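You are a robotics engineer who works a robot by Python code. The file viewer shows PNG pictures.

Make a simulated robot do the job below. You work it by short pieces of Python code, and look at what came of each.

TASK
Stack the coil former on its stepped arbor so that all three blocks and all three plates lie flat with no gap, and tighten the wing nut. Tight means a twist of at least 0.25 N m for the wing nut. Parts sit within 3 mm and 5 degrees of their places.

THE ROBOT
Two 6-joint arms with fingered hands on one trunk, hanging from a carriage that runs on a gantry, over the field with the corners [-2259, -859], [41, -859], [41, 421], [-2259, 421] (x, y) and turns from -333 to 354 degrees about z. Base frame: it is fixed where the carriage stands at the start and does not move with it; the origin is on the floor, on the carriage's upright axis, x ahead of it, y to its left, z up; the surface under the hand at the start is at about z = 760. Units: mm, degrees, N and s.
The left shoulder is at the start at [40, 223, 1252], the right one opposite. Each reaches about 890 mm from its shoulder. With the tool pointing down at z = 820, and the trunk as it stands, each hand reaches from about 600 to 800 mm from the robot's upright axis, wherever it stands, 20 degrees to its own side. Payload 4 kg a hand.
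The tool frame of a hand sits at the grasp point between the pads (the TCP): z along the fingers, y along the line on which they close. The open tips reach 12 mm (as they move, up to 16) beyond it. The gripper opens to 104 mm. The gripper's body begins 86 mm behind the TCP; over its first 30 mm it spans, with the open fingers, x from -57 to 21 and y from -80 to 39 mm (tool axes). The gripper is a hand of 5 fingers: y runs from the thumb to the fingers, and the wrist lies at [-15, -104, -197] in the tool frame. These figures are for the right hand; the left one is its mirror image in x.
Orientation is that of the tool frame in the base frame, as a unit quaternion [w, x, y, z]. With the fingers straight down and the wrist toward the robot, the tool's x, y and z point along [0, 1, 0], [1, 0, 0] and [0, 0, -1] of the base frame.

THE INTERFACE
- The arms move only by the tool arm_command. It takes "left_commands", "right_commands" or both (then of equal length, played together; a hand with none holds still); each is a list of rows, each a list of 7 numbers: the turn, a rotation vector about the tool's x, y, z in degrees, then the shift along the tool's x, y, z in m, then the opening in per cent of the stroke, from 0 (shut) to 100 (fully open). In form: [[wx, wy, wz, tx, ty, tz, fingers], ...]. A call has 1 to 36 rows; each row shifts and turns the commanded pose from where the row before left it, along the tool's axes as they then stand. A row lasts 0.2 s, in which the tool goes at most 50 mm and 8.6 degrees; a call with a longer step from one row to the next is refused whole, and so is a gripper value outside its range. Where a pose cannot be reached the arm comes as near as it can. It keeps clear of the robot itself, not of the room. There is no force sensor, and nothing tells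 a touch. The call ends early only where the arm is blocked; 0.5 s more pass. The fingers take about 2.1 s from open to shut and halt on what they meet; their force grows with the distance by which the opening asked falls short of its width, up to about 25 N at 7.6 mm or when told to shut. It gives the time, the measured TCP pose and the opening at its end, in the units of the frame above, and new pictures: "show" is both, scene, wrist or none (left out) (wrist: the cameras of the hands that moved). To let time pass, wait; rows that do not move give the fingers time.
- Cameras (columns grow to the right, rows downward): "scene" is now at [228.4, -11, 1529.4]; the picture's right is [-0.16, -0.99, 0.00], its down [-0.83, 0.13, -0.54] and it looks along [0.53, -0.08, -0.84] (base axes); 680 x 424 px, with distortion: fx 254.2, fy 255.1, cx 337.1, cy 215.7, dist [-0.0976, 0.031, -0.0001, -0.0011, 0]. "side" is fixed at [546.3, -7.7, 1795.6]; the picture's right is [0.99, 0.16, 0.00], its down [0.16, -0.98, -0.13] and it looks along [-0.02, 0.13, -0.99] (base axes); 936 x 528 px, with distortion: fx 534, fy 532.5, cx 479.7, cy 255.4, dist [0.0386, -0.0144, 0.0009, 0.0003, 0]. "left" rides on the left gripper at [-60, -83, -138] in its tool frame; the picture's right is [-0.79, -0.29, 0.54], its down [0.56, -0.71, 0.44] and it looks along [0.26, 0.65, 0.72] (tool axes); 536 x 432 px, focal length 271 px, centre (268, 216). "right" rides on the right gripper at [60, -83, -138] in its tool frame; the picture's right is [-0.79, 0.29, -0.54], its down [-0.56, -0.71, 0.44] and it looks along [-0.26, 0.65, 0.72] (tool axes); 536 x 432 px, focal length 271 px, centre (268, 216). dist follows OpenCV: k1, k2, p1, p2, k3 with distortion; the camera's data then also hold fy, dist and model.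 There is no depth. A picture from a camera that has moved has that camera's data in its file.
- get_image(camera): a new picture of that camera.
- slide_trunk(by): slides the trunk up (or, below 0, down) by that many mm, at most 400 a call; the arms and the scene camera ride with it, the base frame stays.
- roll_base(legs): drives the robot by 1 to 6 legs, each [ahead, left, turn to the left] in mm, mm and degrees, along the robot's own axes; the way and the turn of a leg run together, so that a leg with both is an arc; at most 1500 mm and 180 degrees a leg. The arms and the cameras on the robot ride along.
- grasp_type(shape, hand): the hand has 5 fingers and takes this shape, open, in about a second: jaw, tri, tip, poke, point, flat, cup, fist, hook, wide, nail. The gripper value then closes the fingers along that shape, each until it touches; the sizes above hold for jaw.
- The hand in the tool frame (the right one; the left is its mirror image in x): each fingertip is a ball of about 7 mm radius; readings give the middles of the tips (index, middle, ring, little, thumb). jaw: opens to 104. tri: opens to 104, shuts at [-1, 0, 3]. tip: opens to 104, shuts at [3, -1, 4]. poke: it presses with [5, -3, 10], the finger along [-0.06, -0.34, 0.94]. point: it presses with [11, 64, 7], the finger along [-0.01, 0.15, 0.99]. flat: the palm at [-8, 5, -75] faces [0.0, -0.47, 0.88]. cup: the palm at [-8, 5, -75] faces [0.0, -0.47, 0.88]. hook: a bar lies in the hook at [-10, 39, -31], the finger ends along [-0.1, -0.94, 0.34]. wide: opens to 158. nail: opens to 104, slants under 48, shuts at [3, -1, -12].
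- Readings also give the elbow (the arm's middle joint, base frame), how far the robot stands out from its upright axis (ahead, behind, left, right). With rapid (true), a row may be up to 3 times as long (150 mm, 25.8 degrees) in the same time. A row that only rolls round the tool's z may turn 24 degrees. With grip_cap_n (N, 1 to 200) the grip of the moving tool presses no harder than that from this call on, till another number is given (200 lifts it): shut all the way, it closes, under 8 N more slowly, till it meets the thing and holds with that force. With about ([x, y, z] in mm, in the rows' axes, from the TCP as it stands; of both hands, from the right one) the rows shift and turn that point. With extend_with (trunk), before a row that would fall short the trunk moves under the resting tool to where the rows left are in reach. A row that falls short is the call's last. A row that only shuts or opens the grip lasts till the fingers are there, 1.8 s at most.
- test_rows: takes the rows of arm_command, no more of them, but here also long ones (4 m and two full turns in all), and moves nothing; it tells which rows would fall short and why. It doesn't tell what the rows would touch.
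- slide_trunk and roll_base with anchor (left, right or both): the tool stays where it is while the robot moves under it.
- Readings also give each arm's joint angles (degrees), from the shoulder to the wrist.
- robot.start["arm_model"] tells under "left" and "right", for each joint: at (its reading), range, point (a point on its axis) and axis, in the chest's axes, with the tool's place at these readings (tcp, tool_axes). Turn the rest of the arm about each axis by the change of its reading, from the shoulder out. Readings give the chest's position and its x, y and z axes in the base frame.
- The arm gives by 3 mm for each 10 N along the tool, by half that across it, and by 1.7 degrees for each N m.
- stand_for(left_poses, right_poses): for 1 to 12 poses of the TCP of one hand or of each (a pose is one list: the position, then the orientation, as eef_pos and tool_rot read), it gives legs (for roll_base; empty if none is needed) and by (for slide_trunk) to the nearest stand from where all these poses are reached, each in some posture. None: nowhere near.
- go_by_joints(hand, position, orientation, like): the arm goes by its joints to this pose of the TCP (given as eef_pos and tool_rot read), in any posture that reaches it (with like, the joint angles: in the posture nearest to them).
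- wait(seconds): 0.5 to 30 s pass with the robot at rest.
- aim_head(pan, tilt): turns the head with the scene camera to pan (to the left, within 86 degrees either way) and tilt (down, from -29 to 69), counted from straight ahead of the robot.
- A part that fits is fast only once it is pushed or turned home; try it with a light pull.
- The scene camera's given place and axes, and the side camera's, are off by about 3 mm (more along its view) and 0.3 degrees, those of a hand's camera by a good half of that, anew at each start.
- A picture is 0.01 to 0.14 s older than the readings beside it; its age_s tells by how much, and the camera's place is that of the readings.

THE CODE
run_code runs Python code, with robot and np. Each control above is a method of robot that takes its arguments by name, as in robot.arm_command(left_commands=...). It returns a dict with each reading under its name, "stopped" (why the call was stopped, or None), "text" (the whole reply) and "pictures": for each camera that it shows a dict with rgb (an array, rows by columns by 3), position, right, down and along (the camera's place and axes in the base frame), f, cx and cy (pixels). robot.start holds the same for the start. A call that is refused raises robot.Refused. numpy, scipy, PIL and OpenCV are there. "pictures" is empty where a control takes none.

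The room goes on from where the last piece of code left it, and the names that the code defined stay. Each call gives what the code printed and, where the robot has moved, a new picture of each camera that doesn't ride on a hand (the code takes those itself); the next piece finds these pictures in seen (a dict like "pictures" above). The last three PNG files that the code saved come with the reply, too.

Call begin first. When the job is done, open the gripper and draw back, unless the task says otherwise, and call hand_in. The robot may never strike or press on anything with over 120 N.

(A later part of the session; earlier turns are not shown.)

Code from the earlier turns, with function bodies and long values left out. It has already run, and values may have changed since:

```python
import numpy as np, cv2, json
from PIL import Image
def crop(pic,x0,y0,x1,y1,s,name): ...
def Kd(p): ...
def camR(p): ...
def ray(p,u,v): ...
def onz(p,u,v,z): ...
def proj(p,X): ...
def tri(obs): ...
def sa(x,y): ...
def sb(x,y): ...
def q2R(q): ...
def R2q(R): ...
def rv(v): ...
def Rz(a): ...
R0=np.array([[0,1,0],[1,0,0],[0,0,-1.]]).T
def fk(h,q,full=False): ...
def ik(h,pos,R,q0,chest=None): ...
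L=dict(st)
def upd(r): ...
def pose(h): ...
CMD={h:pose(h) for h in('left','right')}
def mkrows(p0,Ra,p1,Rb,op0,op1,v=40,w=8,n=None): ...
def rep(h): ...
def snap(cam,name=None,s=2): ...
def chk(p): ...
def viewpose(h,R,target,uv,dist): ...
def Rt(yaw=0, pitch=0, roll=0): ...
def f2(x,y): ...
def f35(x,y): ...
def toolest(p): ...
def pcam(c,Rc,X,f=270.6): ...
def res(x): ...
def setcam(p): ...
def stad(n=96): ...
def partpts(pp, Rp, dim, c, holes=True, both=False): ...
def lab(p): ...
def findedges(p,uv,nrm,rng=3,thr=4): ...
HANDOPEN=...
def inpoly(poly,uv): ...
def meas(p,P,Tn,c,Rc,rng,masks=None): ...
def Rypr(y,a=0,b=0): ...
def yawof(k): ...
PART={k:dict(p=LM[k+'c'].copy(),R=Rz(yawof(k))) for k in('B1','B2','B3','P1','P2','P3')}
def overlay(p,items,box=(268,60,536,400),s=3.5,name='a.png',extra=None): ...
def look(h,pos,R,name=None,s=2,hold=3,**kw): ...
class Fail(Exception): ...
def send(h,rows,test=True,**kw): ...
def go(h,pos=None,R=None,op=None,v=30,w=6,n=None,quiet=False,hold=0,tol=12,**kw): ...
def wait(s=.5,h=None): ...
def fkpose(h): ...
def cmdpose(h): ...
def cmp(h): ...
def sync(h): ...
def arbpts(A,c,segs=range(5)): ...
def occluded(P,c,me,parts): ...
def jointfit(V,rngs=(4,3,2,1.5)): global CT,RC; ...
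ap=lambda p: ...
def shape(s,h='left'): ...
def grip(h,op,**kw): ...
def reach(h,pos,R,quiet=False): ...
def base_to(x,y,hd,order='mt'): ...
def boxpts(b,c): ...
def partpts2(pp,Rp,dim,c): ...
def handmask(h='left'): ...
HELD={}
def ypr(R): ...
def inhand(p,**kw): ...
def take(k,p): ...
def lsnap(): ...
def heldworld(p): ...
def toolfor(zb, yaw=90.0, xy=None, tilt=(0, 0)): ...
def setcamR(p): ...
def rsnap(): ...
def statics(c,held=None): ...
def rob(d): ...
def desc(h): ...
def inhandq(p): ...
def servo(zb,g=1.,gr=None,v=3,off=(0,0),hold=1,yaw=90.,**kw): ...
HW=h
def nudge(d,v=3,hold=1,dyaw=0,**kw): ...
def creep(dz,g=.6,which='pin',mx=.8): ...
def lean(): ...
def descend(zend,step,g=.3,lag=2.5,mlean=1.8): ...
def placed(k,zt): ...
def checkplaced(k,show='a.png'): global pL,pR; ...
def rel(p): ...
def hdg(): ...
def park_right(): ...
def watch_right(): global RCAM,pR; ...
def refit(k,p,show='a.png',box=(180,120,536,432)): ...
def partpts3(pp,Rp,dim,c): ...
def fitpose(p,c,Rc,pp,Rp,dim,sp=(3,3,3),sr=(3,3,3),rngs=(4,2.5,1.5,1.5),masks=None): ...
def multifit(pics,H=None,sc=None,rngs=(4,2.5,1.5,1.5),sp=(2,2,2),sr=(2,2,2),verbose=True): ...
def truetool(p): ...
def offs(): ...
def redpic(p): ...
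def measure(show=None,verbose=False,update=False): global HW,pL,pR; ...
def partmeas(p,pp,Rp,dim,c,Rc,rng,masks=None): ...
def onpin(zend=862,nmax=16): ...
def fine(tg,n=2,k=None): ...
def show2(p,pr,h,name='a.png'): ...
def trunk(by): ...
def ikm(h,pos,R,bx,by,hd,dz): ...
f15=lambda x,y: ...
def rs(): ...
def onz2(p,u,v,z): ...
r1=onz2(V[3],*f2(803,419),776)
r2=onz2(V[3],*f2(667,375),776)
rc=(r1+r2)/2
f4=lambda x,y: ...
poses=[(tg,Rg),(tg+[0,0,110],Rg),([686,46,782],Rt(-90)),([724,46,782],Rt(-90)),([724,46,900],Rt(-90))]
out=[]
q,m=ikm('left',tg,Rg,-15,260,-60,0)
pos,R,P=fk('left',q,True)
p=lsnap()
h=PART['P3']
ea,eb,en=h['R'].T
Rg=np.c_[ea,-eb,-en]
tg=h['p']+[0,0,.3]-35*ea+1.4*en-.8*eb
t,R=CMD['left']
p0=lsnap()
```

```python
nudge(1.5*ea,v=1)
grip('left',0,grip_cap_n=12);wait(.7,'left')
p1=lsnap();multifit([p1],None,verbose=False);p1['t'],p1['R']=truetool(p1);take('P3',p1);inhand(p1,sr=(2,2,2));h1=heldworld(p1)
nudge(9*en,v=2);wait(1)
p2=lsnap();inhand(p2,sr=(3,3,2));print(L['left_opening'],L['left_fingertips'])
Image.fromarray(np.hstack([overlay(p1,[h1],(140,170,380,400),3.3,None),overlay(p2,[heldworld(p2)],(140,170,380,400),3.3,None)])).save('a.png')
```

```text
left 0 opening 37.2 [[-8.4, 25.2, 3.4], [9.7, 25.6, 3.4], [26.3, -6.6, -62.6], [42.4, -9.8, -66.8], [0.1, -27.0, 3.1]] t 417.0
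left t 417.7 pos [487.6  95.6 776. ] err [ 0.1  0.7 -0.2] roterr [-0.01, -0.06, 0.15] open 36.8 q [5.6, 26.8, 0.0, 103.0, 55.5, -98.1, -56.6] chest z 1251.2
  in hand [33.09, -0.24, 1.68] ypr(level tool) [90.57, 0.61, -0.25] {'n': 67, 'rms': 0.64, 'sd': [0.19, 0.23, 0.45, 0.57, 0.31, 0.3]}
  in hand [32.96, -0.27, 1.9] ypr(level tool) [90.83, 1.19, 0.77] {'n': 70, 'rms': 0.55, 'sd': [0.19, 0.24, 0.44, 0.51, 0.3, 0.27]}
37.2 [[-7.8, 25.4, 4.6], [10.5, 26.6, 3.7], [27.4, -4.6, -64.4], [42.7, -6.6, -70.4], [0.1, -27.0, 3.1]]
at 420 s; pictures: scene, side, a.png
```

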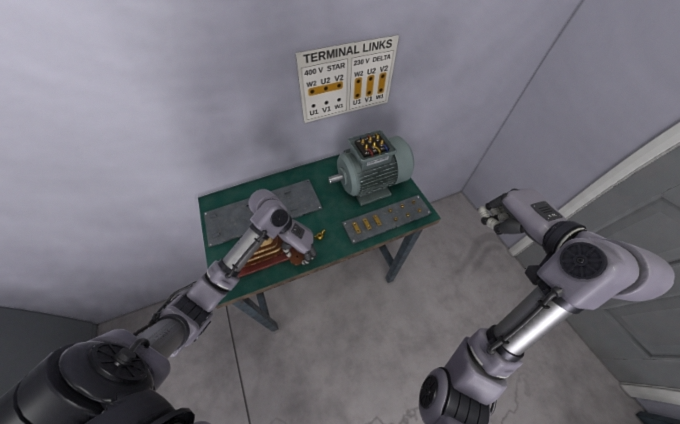

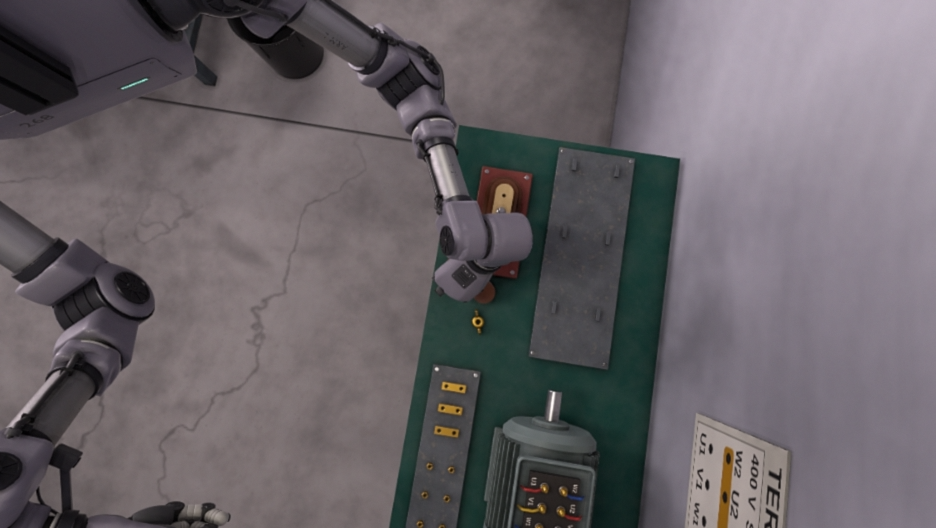

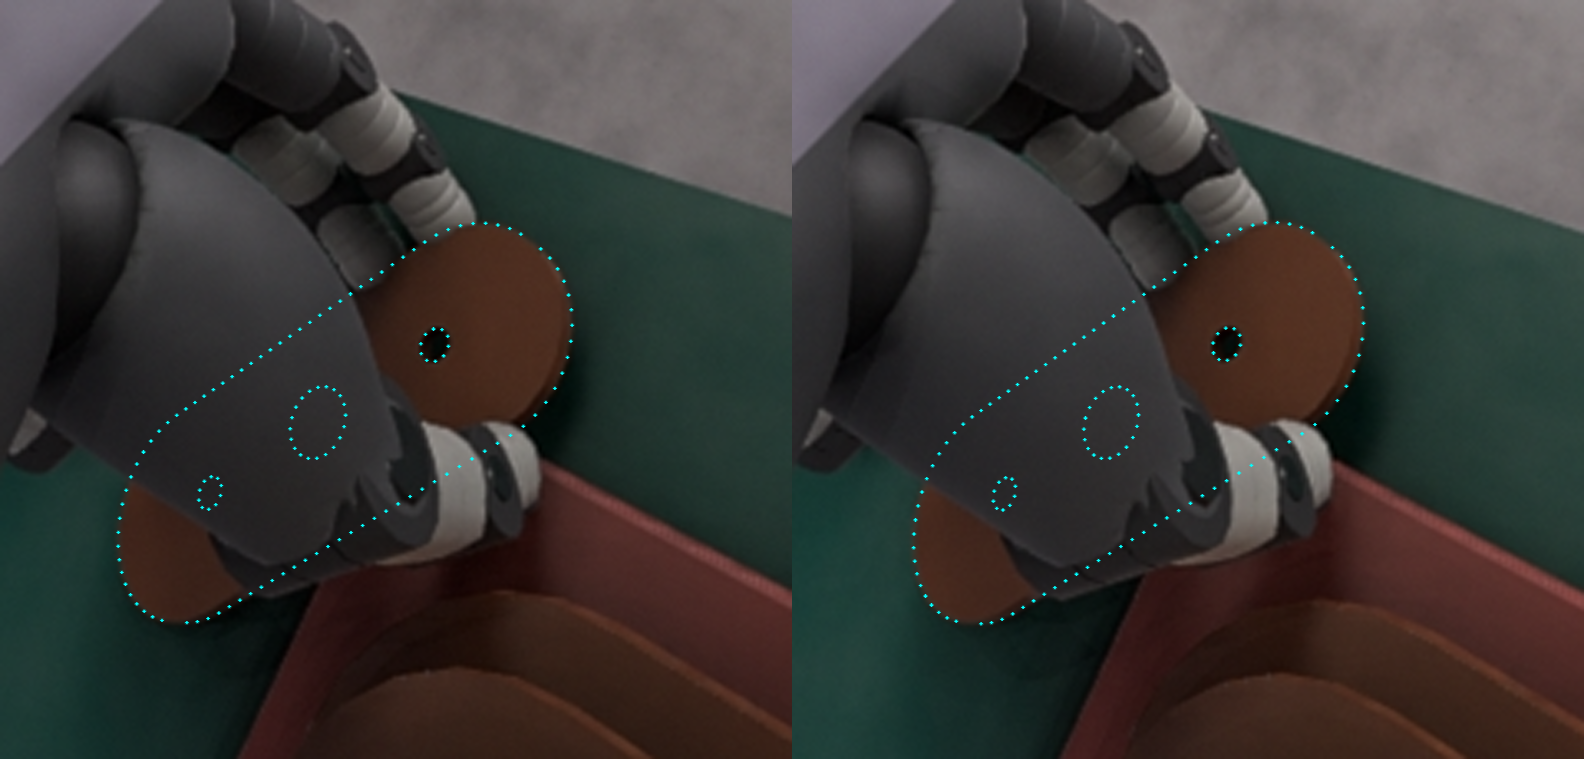

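```python
def chkheld():
    p=lsnap();inhand(p,sr=(3,3,2))
    if L['left_opening']<30: raise Fail('lost')
    return p
go('left',[484,78,812],Rg,v=6,quiet=True);chkheld()
go('left',[520,38,815],Rt(-110),v=10,w=3,quiet=True);chkheld()
t,R=toolfor(800,yaw=0,xy=rc[:2]);go('left',[620,38,815],R,v=14,w=3,quiet=True);chkheld()
t,R=toolfor(795,yaw=0,xy=rc[:2]);go('left',t,R,v=10,w=3,hold=1);p=chkheld()
multifit([p],None,verbose=False);hw=heldworld(p);print(hw['p'],ypr(hw['R']))
overlay(p,[hw],(100,140,420,420),3.3,'a.png',extra=[r1,r2])
```

```text
in hand [33.31, 0.18, 2.67] ypr(level tool) [91.14, 0.69, 0.3] {'n': 70, 'rms': 0.6, 'sd': [0.2, 0.25, 0.45, 0.53, 0.31, 0.28]}
  in hand [33.16, 0.01, 2.6] ypr(level tool) [91.23, 0.96, 0.35] {'n': 61, 'rms': 0.61, 'sd': [0.24, 0.35, 0.63, 0.59, 0.45, 0.41]}
  in hand [32.91, -0.27, 2.01] ypr(level tool) [90.62, 1.63, 0.96] {'n': 67, 'rms': 0.52, 'sd': [0.21, 0.27, 0.49, 0.52, 0.33, 0.32]}
left t 427.8 pos [685.9  46.5 800.8] err [-0.7  0.2  0.7] roterr [0.04, -0.2, -0.08] open 37.1 q [21.7, 35.2, 0.0, 74.4, 57.7, -69.7, -45.6] chest z 1251.2
  in hand [33.31, -0.34, 2.99] ypr(level tool) [91.61, 1.18, 0.18] {'n': 68, 'rms': 0.56, 'sd': [0.21, 0.27, 0.47, 0.53, 0.34, 0.31]}
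[719.7  45.5 798.3] [ 0.9 -0.7 -0.8]
at 428 s; pictures: scene, side, a.png
```

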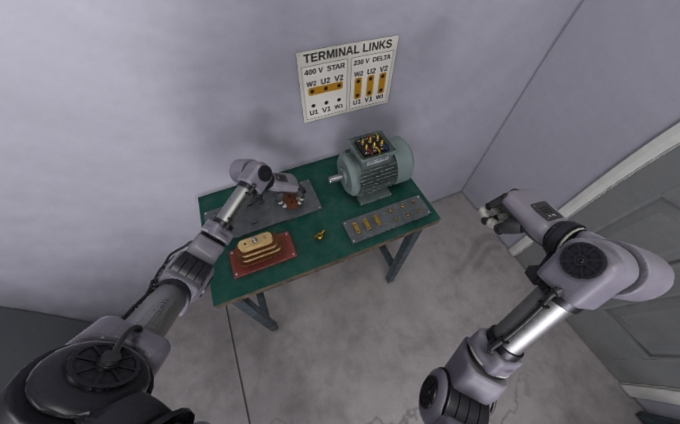

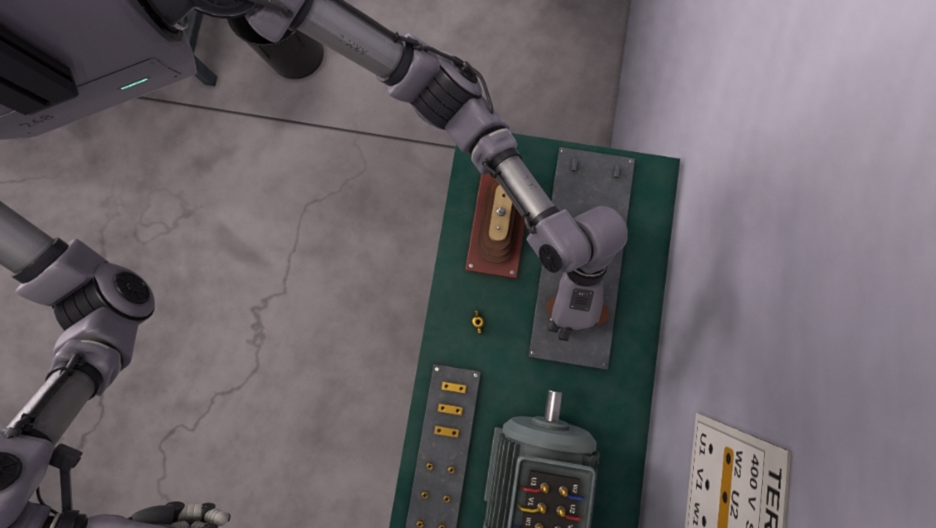

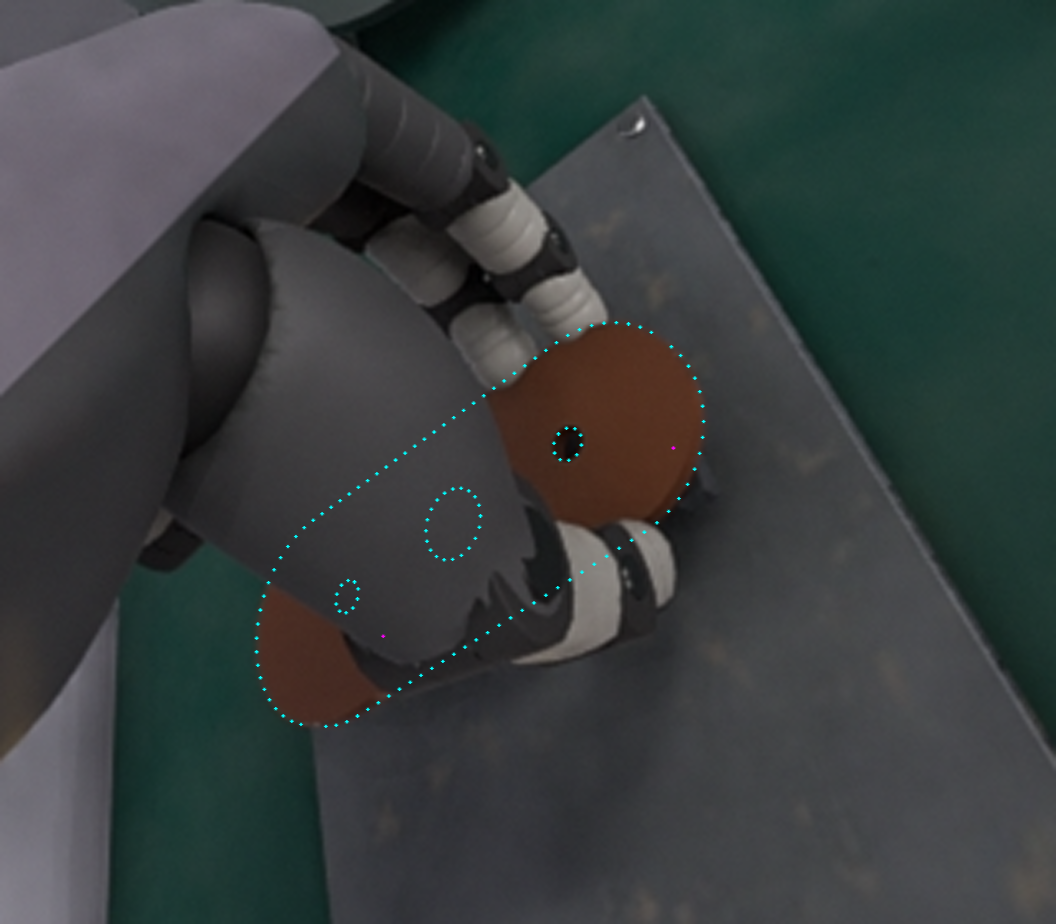

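```python
nudge([0,.5,-19.3],v=3);chkheld()
grip('left',56)
nudge([0,0,25],v=6)
PART['P3']=dict(p=np.array([719.7,46,779.8]),R=Rz(.8),dim=HELD['dim'].copy())
go('left',[727,46,815],Rt(-90),v=12,hold=1);p=lsnap();refit('P3',p,None);refit('P3',p,'a.png',(180,120,480,400))
```

```text
in hand [33.26, -0.35, 3.07] ypr(level tool) [91.7, 1.84, 0.4] {'n': 64, 'rms': 0.53, 'sd': [0.21, 0.25, 0.47, 0.56, 0.31, 0.3]}
left 56 opening 58.5 [[-8.8, 36.1, 3.0], [10.2, 36.1, 4.8], [26.4, -6.4, -55.7], [42.0, -9.7, -62.4], [0.4, -38.3, 2.9]] t 431.0
left t 434.2 pos [726.6  45.8 814.3] err [-0.4 -0.2 -0.7] roterr [0.11, -0.23, 0.23] open 58.8 q [32.6, 35.0, 0.0, 60.1, 57.3, -72.8, -51.7] chest z 1251.2
P3 [719.8  46.6 779.7] [ 0.8 -0.4 -0.2] moved [ 0.1  0.6 -0.1]
P3 [719.7  46.7 779.7] [ 0.9 -0.6 -0.3] moved [-0.   0.1 -0. ]
at 434 s; pictures: scene, side, a.png
```

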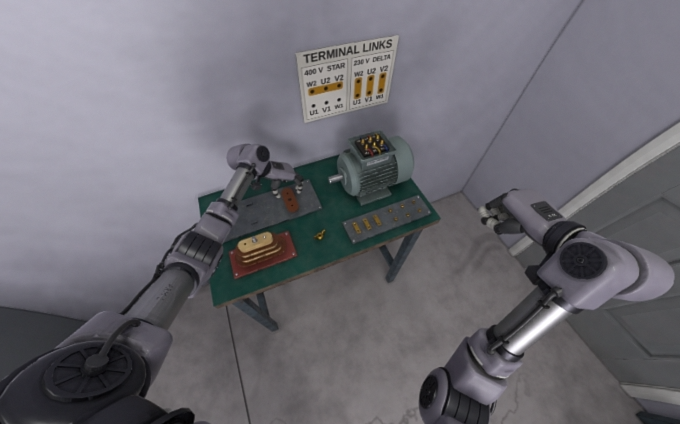

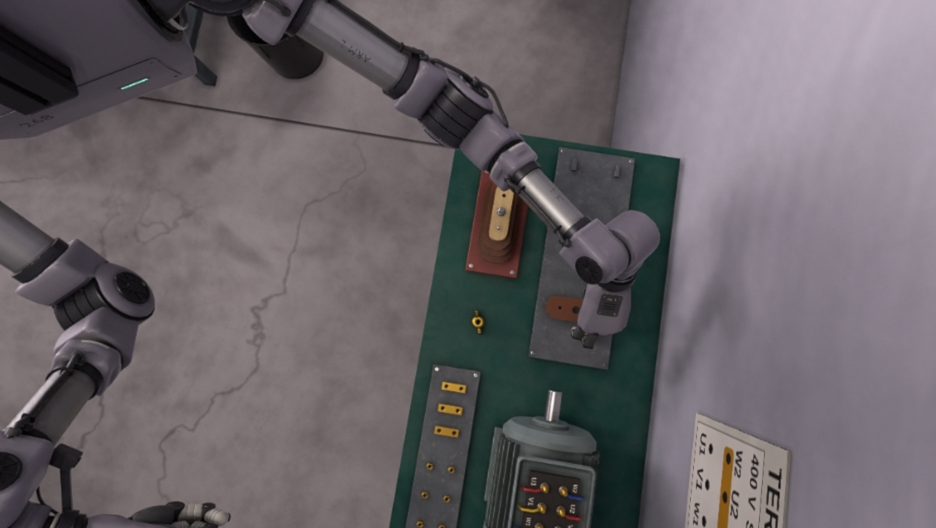

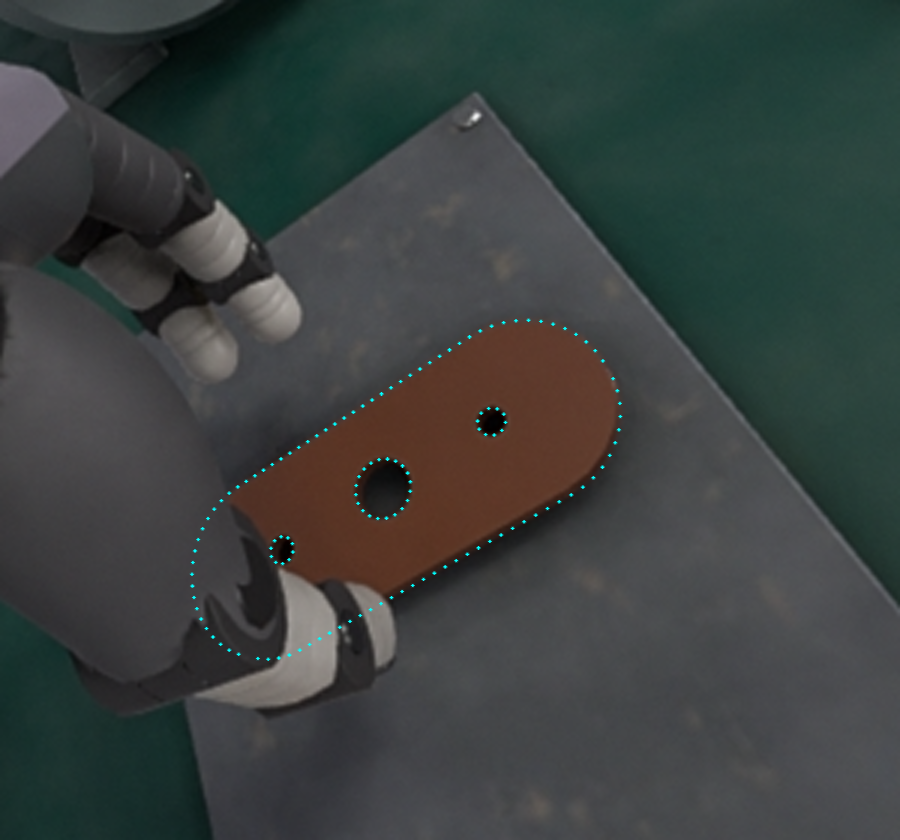

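```python
Rg=Rt(-89.3);tg=np.array([725.7,46.3,781.2])
go('left',tg+[0,0,10],Rg,v=6,hold=1,quiet=True)
go('left',tg,Rg,v=2.5,hold=1,quiet=True);fine(tg,2)
grip('left',0,grip_cap_n=12);wait(.5)
p=lsnap();multifit([p],None,verbose=False);p['t'],p['R']=truetool(p);take('P3',p);inhand(p)
nudge([0,0,12],v=3);chkheld()
go('left',[700,40,935],v=12,quiet=True);chkheld()
go('left',[625,0,940],Rt(-75),v=15,w=4,quiet=True);chkheld()
base_to(-60,-30,0,order='tm');chkheld()
upd(robot.aim_head(pan=10,tilt=57))
t,R=toolfor(920);go('left',t,R,v=20,w=4);chkheld()
watch_right();chkheld()
t,R=toolfor(890);go('left',t,R,v=10,hold=2)
measure(None,True,update=True);measure('a.png',update=True)
```

```text
tool [725.1  45.1 780.6] err [0.6 1.2 0.6]
  tool [725.3  45.8 780.3] err [0.4 0.5 0.9]
left 0 opening 37.6 [[-8.1, 24.9, 4.2], [10.7, 25.3, 3.5], [26.1, -6.8, -56.6], [42.2, -9.8, -63.7], [-0.3, -28.2, 2.8]] t 438.8
  in hand [-6.54, -1.04, 1.42] ypr(level tool) [89.83, -0.65, 0.25] {'n': 105, 'rms': 0.48, 'sd': [0.06, 0.16, 0.27, 0.29, 0.5, 0.37]}
  in hand [-6.5, -0.97, 1.52] ypr(level tool) [89.45, -0.16, 0.63] {'n': 107, 'rms': 0.43, 'sd': [0.06, 0.18, 0.3, 0.29, 0.5, 0.37]}
  in hand [-7.0, -1.09, 1.53] ypr(level tool) [90.84, -1.5, 0.06] {'n': 108, 'rms': 0.62, 'sd': [0.08, 0.22, 0.36, 0.34, 0.59, 0.44]}
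  in hand [-7.0, -1.35, 1.29] ypr(level tool) [90.55, -1.08, -0.04] {'n': 109, 'rms': 0.54, 'sd': [0.06, 0.17, 0.28, 0.3, 0.53, 0.38]}
base [-65.5, -30.5, -0.9] [-63.7, -34.0, 1250.8] L [504.4 358.5 939. ] [504.6 356.9 939.2] R [ 555.9 -101.9 1098.4]
  in hand [-6.36, -1.17, 1.81] ypr(level tool) [89.68, 0.19, 0.31] {'n': 100, 'rms': 0.66, 'sd': [0.07, 0.23, 0.4, 0.34, 0.61, 0.44]}
left t 454.9 pos [553.  201.3 927.8] err [ 0.9 -1.1  2. ] roterr [-0.03, -0.02, 0.09] open 35.7 q [30.1, -4.7, 0.0, 95.2, -5.6, -88.0, 0.5] chest z 1250.8
  in hand [-6.62, -0.9, 1.68] ypr(level tool) [90.79, -0.77, 1.05] {'n': 107, 'rms': 0.58, 'sd': [0.07, 0.19, 0.31, 0.28, 0.54, 0.42]}
  cams [[-0.34, -2.13, -0.62, -0.08, -0.13, -0.03]] n [(387, 0)] rms 0.79
  in hand [-6.4, -1.2, 1.59] ypr(level tool) [90.44, -0.95, 0.88] {'n': 107, 'rms': 0.54, 'sd': [0.07, 0.19, 0.28, 0.28, 0.54, 0.42]}
left t 459.3 pos [550.5 202.5 895.5] err [-1.7  0.1  0. ] roterr [0.29, 0.08, 0.37] open 35.1 q [27.0, -3.8, 0.0, 94.0, -3.6, -83.0, 0.8] chest z 1250.7
  cams [[-0.45, -0.24, 0.21, -0.03, -0.13, -0.03], [0.1, -0.23, 0.33, 0.03, 0.05, 0.0]] n [(231, 107), (393, 93)] rms 0.77
  bottom z 890.61 centre off [-1.48, 0.63] pinhole off [-1.72, 0.68] yaw 89.75 lean(x,y) [0.03, 0.77]
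[cmd z 895.5 rd [-1.7  0.1  0. ]|hand [-6.4 -1.5  1.2] [89.8  0.   1. ] op 35.1]  bottom z 890.61 centre off [-1.48, 0.63] pinhole off [-1.72, 0.68] yaw 89.75 lean(x,y) [0.03, 0.77]
[cmd z 895.5 rd [-1.7  0.1  0. ]|hand [-6.4 -1.5  1.2] [89.9  0.1  1. ] op 35.1]  bottom z 890.58 centre off [-1.5, 0.63] pinhole off [-1.71, 0.68] yaw 89.80 lean(x,y) [0.04, 0.79]
at 459 s; pictures: scene, side, a.png
```

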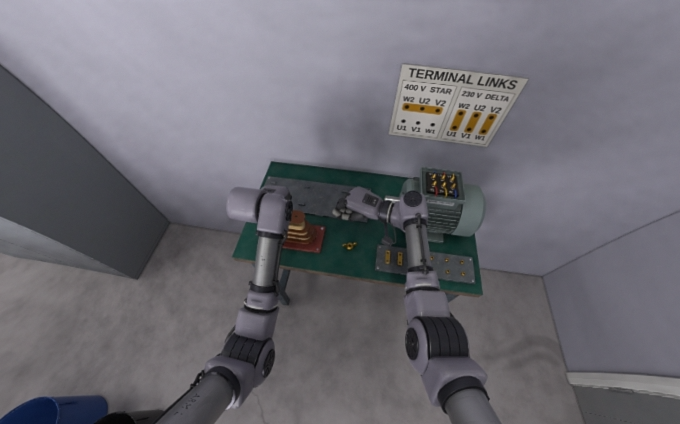

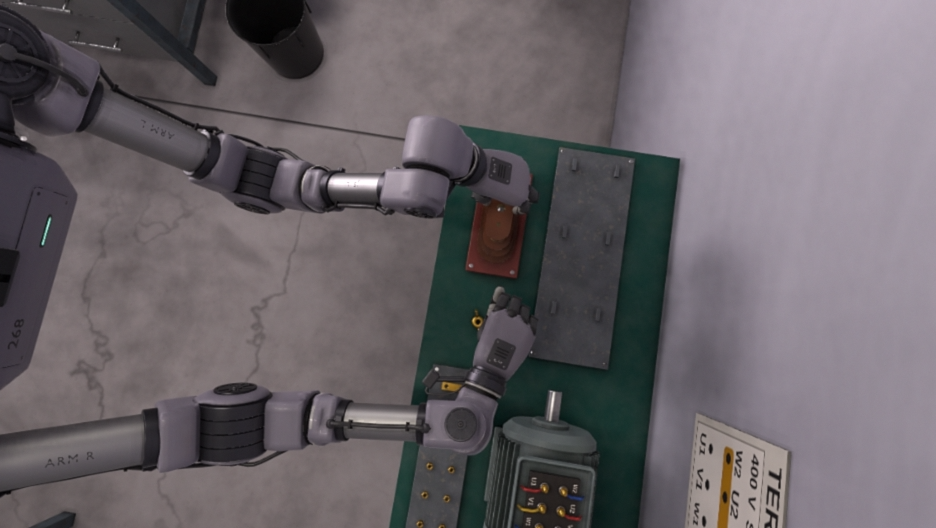

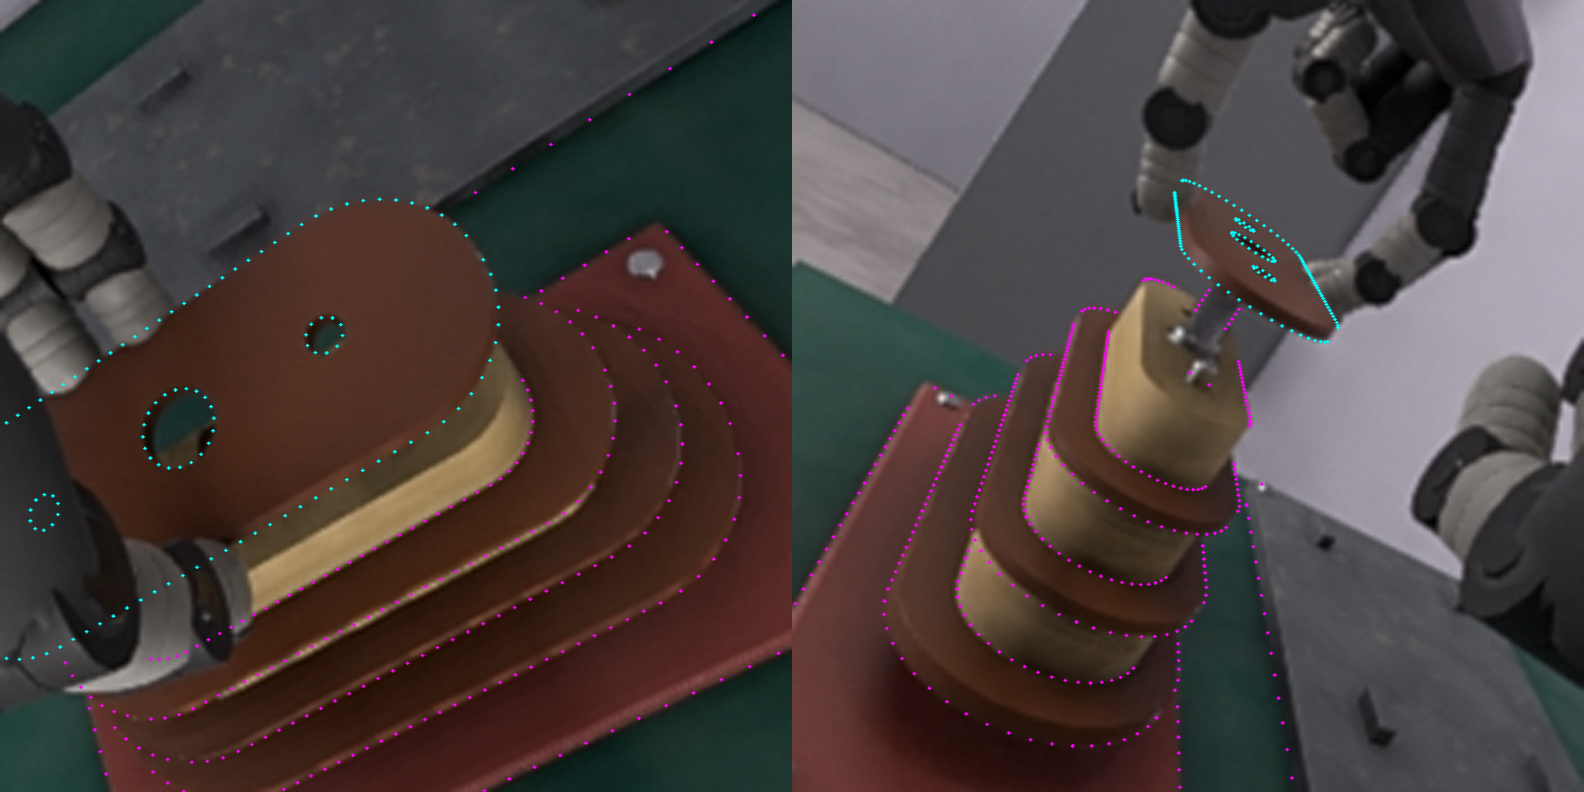

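```python
BIAS=np.array([-.15,.3])
servo(883,.8,off=BIAS);measure(update=True)
servo(874,.5,off=BIAS);measure(update=True)
servo(869.5,.4,gr=.5,off=BIAS);measure()
ok=onpin(861.2,nmax=18)
show2(pL,pR,HW)
```

```text
[cmd z 888.0 rd [ 1.1 -0.3 -0.1]|hand [-6.5 -1.2  1.3] [89.6  0.1  1.3] op 35.1]  bottom z 882.82 centre off [1.69, -0.74] pinhole off [1.29, -0.69] yaw 89.45 lean(x,y) [0.33, 0.34]
[cmd z 879.2 rd [0.1 0.1 0.4]|hand [-6.6 -1.8  1. ] [89.6  0.1  0.4] op 35.1]  bottom z 873.95 centre off [0.06, -0.01] pinhole off [-0.3, 0.03] yaw 89.54 lean(x,y) [-0.71, 0.33]
[cmd z 874.7 rd [ 0.8  0.3 -0.1]|hand [-6.4 -0.9  2. ] [89.5  0.8  1.4] op 35.1]  bottom z 868.37 centre off [1.13, 0.44] pinhole off [0.93, 0.49] yaw 89.84 lean(x,y) [0.45, 0.58]
[cmd z 873.4 rd [-0.9  0.1  0.4]|hand [-6.5 -1.3  1.5] [90.   0.1  1.7] op 35.1]  bottom z 867.82 centre off [-0.18, -0.11] pinhole off [-0.07, -0.06] yaw 90.42 lean(x,y) [0.72, -0.06]
[cmd z 872.1 rd [ 0.4 -1.2  0.2]|hand [-6.5 -1.4  1.5] [90.3  0.   1.5] op 35.1]  bottom z 866.63 centre off [-0.1, -0.12] pinhole off [0.15, -0.07] yaw 90.69 lean(x,y) [0.55, -0.15]
[cmd z 870.8 rd [ 1.4 -0.6  0.5]|hand [-6.5 -1.3  1.4] [90.   0.2  1.6] op 35.1]  bottom z 865.57 centre off [0.04, -0.06] pinhole off [0.14, -0.02] yaw 90.40 lean(x,y) [0.65, -0.02]
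[cmd z 869.5 rd [ 1.6 -0.7  1.7]|hand [-6.4 -1.4  1. ] [89.6  0.5  2.2] op 35.1]  bottom z 864.78 centre off [-0.08, -0.03] pinhole off [-0.18, 0.01] yaw 90.03 lean(x,y) [1.23, 0.27]
[cmd z 868.2 rd [ 0.6 -0.2  0.4]|hand [-6.5 -1.3  1.4] [90.3  0.   1.4] op 35.1]  bottom z 862.51 centre off [-0.23, 0.5] pinhole off [0.03, 0.54] yaw 90.71 lean(x,y) [0.46, -0.14]
[cmd z 866.9 rd [ 0.6 -0.4  0.7]|hand [-6.5 -1.3  1.3] [90.7 -0.2  1.6] op 34.8]  bottom z 861.36 centre off [-0.82, 0.26] pinhole off [-0.35, 0.31] yaw 91.12 lean(x,y) [0.62, -0.39]
[cmd z 865.6 rd [-0.1  0.5  0.8]|hand [-6.8 -1.2  1.1] [90.4  0.5  2.2] op 34.8]  bottom z 860.16 centre off [-0.63, 0.53] pinhole off [-0.31, 0.57] yaw 90.82 lean(x,y) [1.23, 0.35]
at 466 s; pictures: scene, side, a.png
```

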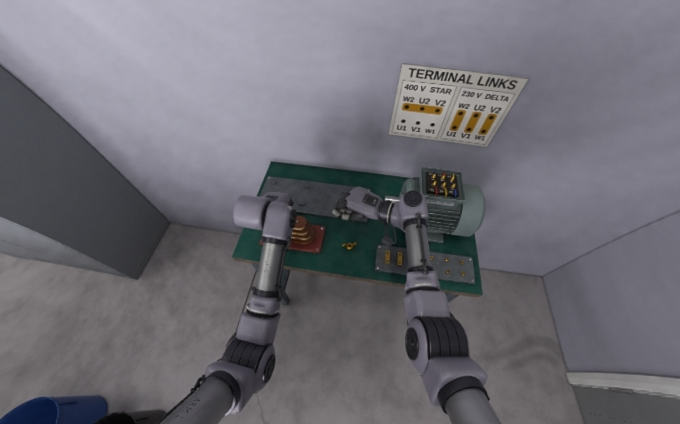

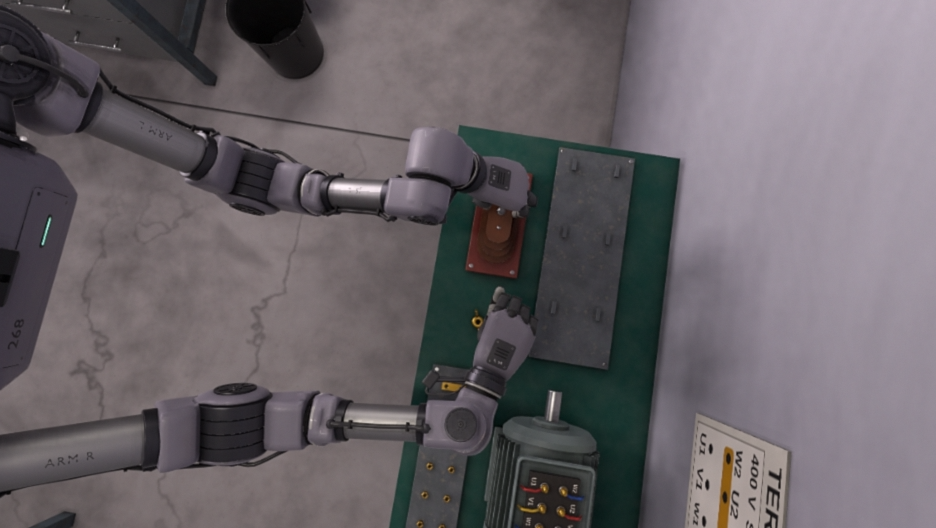

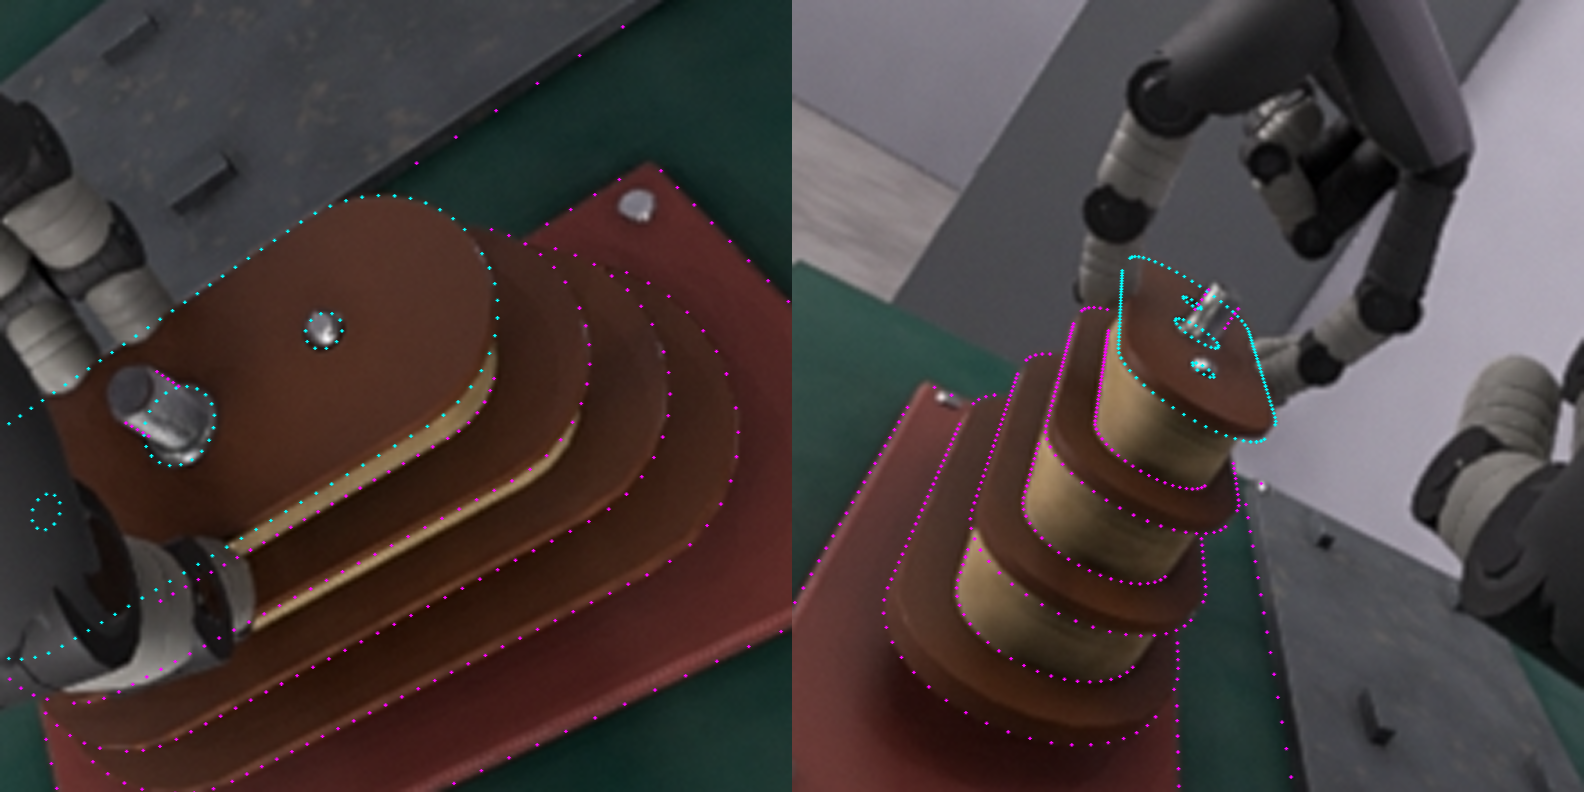

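```python
grip('left',56)
placed('P3',864.2)
nudge([0,0,25],v=8);h=checkplaced('P3',None);PART['P3'].update(p=h['p'],R=h['R'])
go('left',[551,200,940],v=20,quiet=True)
park_right()
go('left',[500,290,900],Rt(0,30),quiet=True)
go('left',[440,280,815],Rt(0,48),hold=2);p=lsnap();p['masks']=[HANDOPEN];multifit([p],None);SV=p
overlay(p,[],(290,70,500,290),5,'a.png')
go('left',[500,290,900],Rt(0,30),quiet=True);go('left',[540,260,945],Rt(-10,0),quiet=True)
base_to(-30,-150,0)
NV=[]
for R,dist,uv in((Rt(-40,0),175,(380,230)),(Rt(0,35),165,(400,250))):
    pos,c=viewpose('left',R,[541,-5,772],uv,dist);print(pos,c);reach('left',pos,R)
```

```text
left 56 opening 59.7 [[-9.1, 36.9, 4.4], [10.4, 35.8, 4.3], [25.5, -6.8, -55.9], [42.6, -9.3, -63.0], [-0.5, -37.2, 3.4]] t 467.5
  cams [[-0.41, -0.01, 0.35, -0.05, -0.11, 0.05], [0.1, -0.4, 0.45, 0.02, -0.01, -0.0]] n [(214, 124), (363, 101)] rms 0.74
  bottom z 859.66 centre off [0.08, 0.49] pinhole off [0.48, 0.54] yaw 90.98 lean(x,y) [-0.44, -0.69]
Traceback (most recent call last):
  File "code79", line 4, in <module>
    nudge([0,0,25],v=8);h=checkplaced('P3',None);PART['P3'].update(p=h['p'],R=h['R'])
                          ~~~~~~~~~~~^^^^^^^^^^^
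  File "code31", line 11, in checkplaced
    show2(pL,pR,h,show);return h
    ~~~~~^^^^^^^^^^^^^^
  File "code50", line 10, in show2
    Image.fromarray(np.hstack([a,b])).save(name)
    ~~~~~~~~~~~~~~~~~~~~~~~~~~~~~~~~~~~~~~^^^^^^
ValueError: unknown file extension:
at 469 s; pictures: scene, side
```

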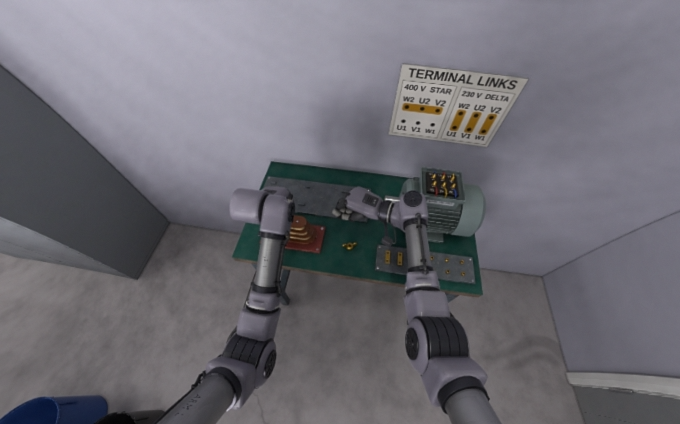

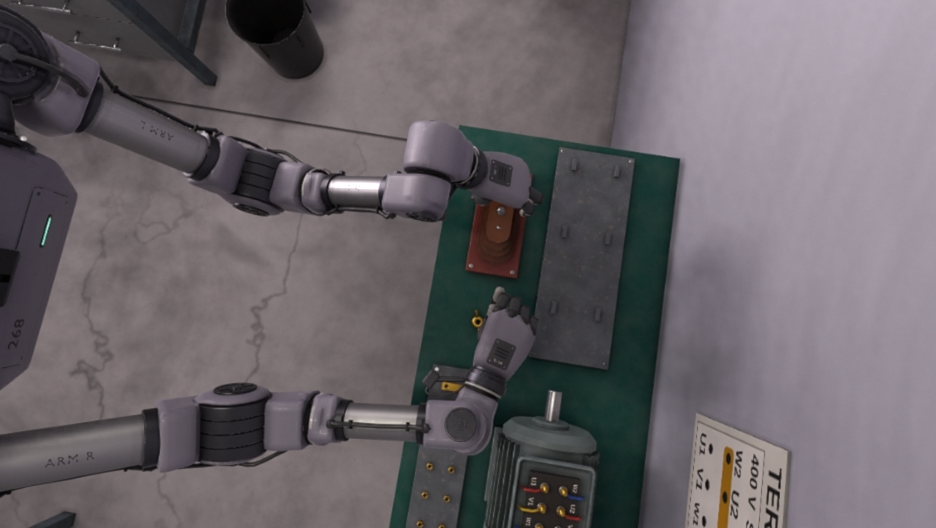

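```python
PART['P3'].update(p=np.array([551.,196.4,864.]),R=Rz(90.8))
go('left',[551,200,940],v=20,quiet=True)
park_right()
go('left',[480,290,915],Rt(0,30),quiet=True)
go('left',[445,270,815],Rt(0,48),hold=2);p=lsnap();p['masks']=[HANDOPEN];multifit([p],None);SV=p
overlay(p,[],(290,70,536,290),5,'a.png')
go('left',[480,290,915],Rt(0,30),quiet=True);go('left',[540,260,945],Rt(-10,0),quiet=True)
base_to(-60,-170,0)
for R,dist,uv in((Rt(-40,0),190,(380,230)),(Rt(0,35),165,(400,280)),(Rt(-70,25),175,(380,280))):
    pos,c=viewpose('left',R,[541,-5,772],uv,dist);print(pos,c);reach('left',pos,R)
```

```text
Traceback (most recent call last):
  File "code80", line 6, in <module>
    go('left',[445,270,815],Rt(0,48),hold=2);p=lsnap();p['masks']=[HANDOPEN];multifit([p],None);SV=p
    ~~^^^^^^^^^^^^^^^^^^^^^^^^^^^^^^^^^^^^^^
  File "code12", line 22, in go
    r=send(h,rows,**kw)
  File "code12", line 6, in send
    if 'every row is in reach' not in t['text']: raise Fail(t['text'])
                                                 ^^^^^^^^^^^^^^^^^^^^^
Fail: left hand would fall short: row 4 (row 4: the arm can't take that pose from this posture; short by 14.0 mm and 3.0 degrees; another posture of the arm reaches the last pose; with extend_with the robot looks for a place from which the rows are in reach)
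left fingertips at the last pose, as now bent (base frame): [[473.0, 261.0, 840.0], [472.0, 280.0, 840.0], [399.0, 296.0, 848.0], [393.0, 312.0, 850.0], [422.0, 270.0, 786.0]]
at 474 s; pictures: scene, side
```

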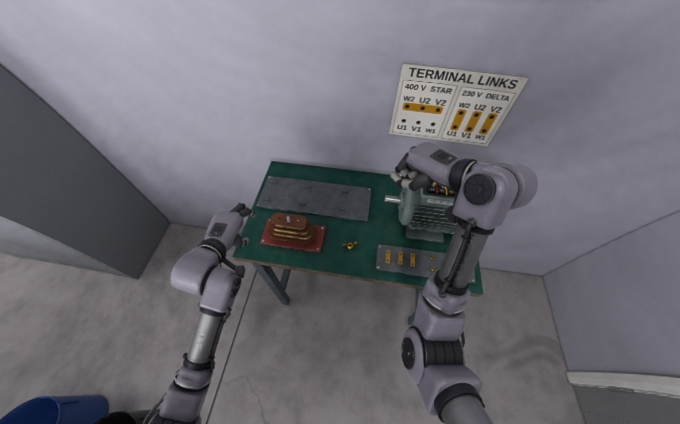

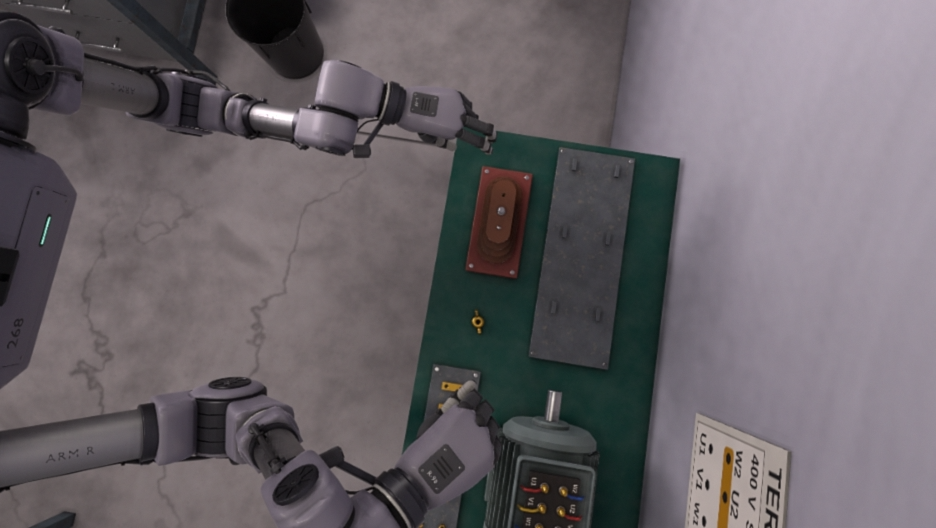

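```python
for pos,R in(([480,285,815],Rt(-18,48)),([470,285,822],Rt(-12,44)),([460,280,830],Rt(0,42))):
    if reach('left',pos,R): break
go('left',pos,R,hold=2);p=lsnap();p['masks']=[HANDOPEN];multifit([p],None);SV=p;print(p['c'])
overlay(p,[],(290,70,536,290),5,'a.png')
go('left',[480,290,915],Rt(0,30),quiet=True);go('left',[540,260,945],Rt(-10,0),quiet=True)
base_to(-60,-170,0)
for R,dist,uv in((Rt(-40,0),190,(380,230)),(Rt(0,35),165,(400,280)),(Rt(-70,25),175,(380,280))):
    pos,c=viewpose('left',R,[541,-5,772],uv,dist);print(pos,c);reach('left',pos,R)
```

```text
left [480 285 815] [ -8.8  29.5   0.  100.6  94.2 -13.1 -65.6] 0.0 every row is in reach
left t 475.7 pos [481.1 282.4 815.2] err [ 1.1 -2.6  0.2] roterr [0.2, 0.08, 0.18] open 59.5 q [-8.6, 28.4, 0.0, 101.0, 90.1, -13.2, -62.6] chest z 1250.7
  cams [[-1.03, 0.73, 0.01, -0.04, -0.21, 0.12]] n [(427, 0)] rms 0.96
[310.1 275.  845.8]
base [-59.1, -166.6, -1.0] [-60.2, -167.8, 1250.3] L [544.4 123.4 944.8] [544.6 124.3 944.8] R [ 560.  -238.7 1101.4]
[582.6  48.6 802.2] [479.5  55.7 941.2]
left [582.6  48.6 802.2] [ 33.5   2.9   0.   70.   26.1 -74.9 -40.3] 0.0 every row is in reach
[558.5  55.1 806.8] [410.4  -5.7 872.8]
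left [558.5  55.1 806.8] [  6.   -6.    0.   88.2  -9.  -22.2   3.1] 0.0 every row is in reach
[593.2   0.1 806.9] [490.1 105.7 897.6]
left [593.2   0.1 806.9] [ 44.3   9.7   0.   45.   68.2 -77.3 -83.6] 0.0 every row is in reach
at 481 s; pictures: scene, side, a.png
```

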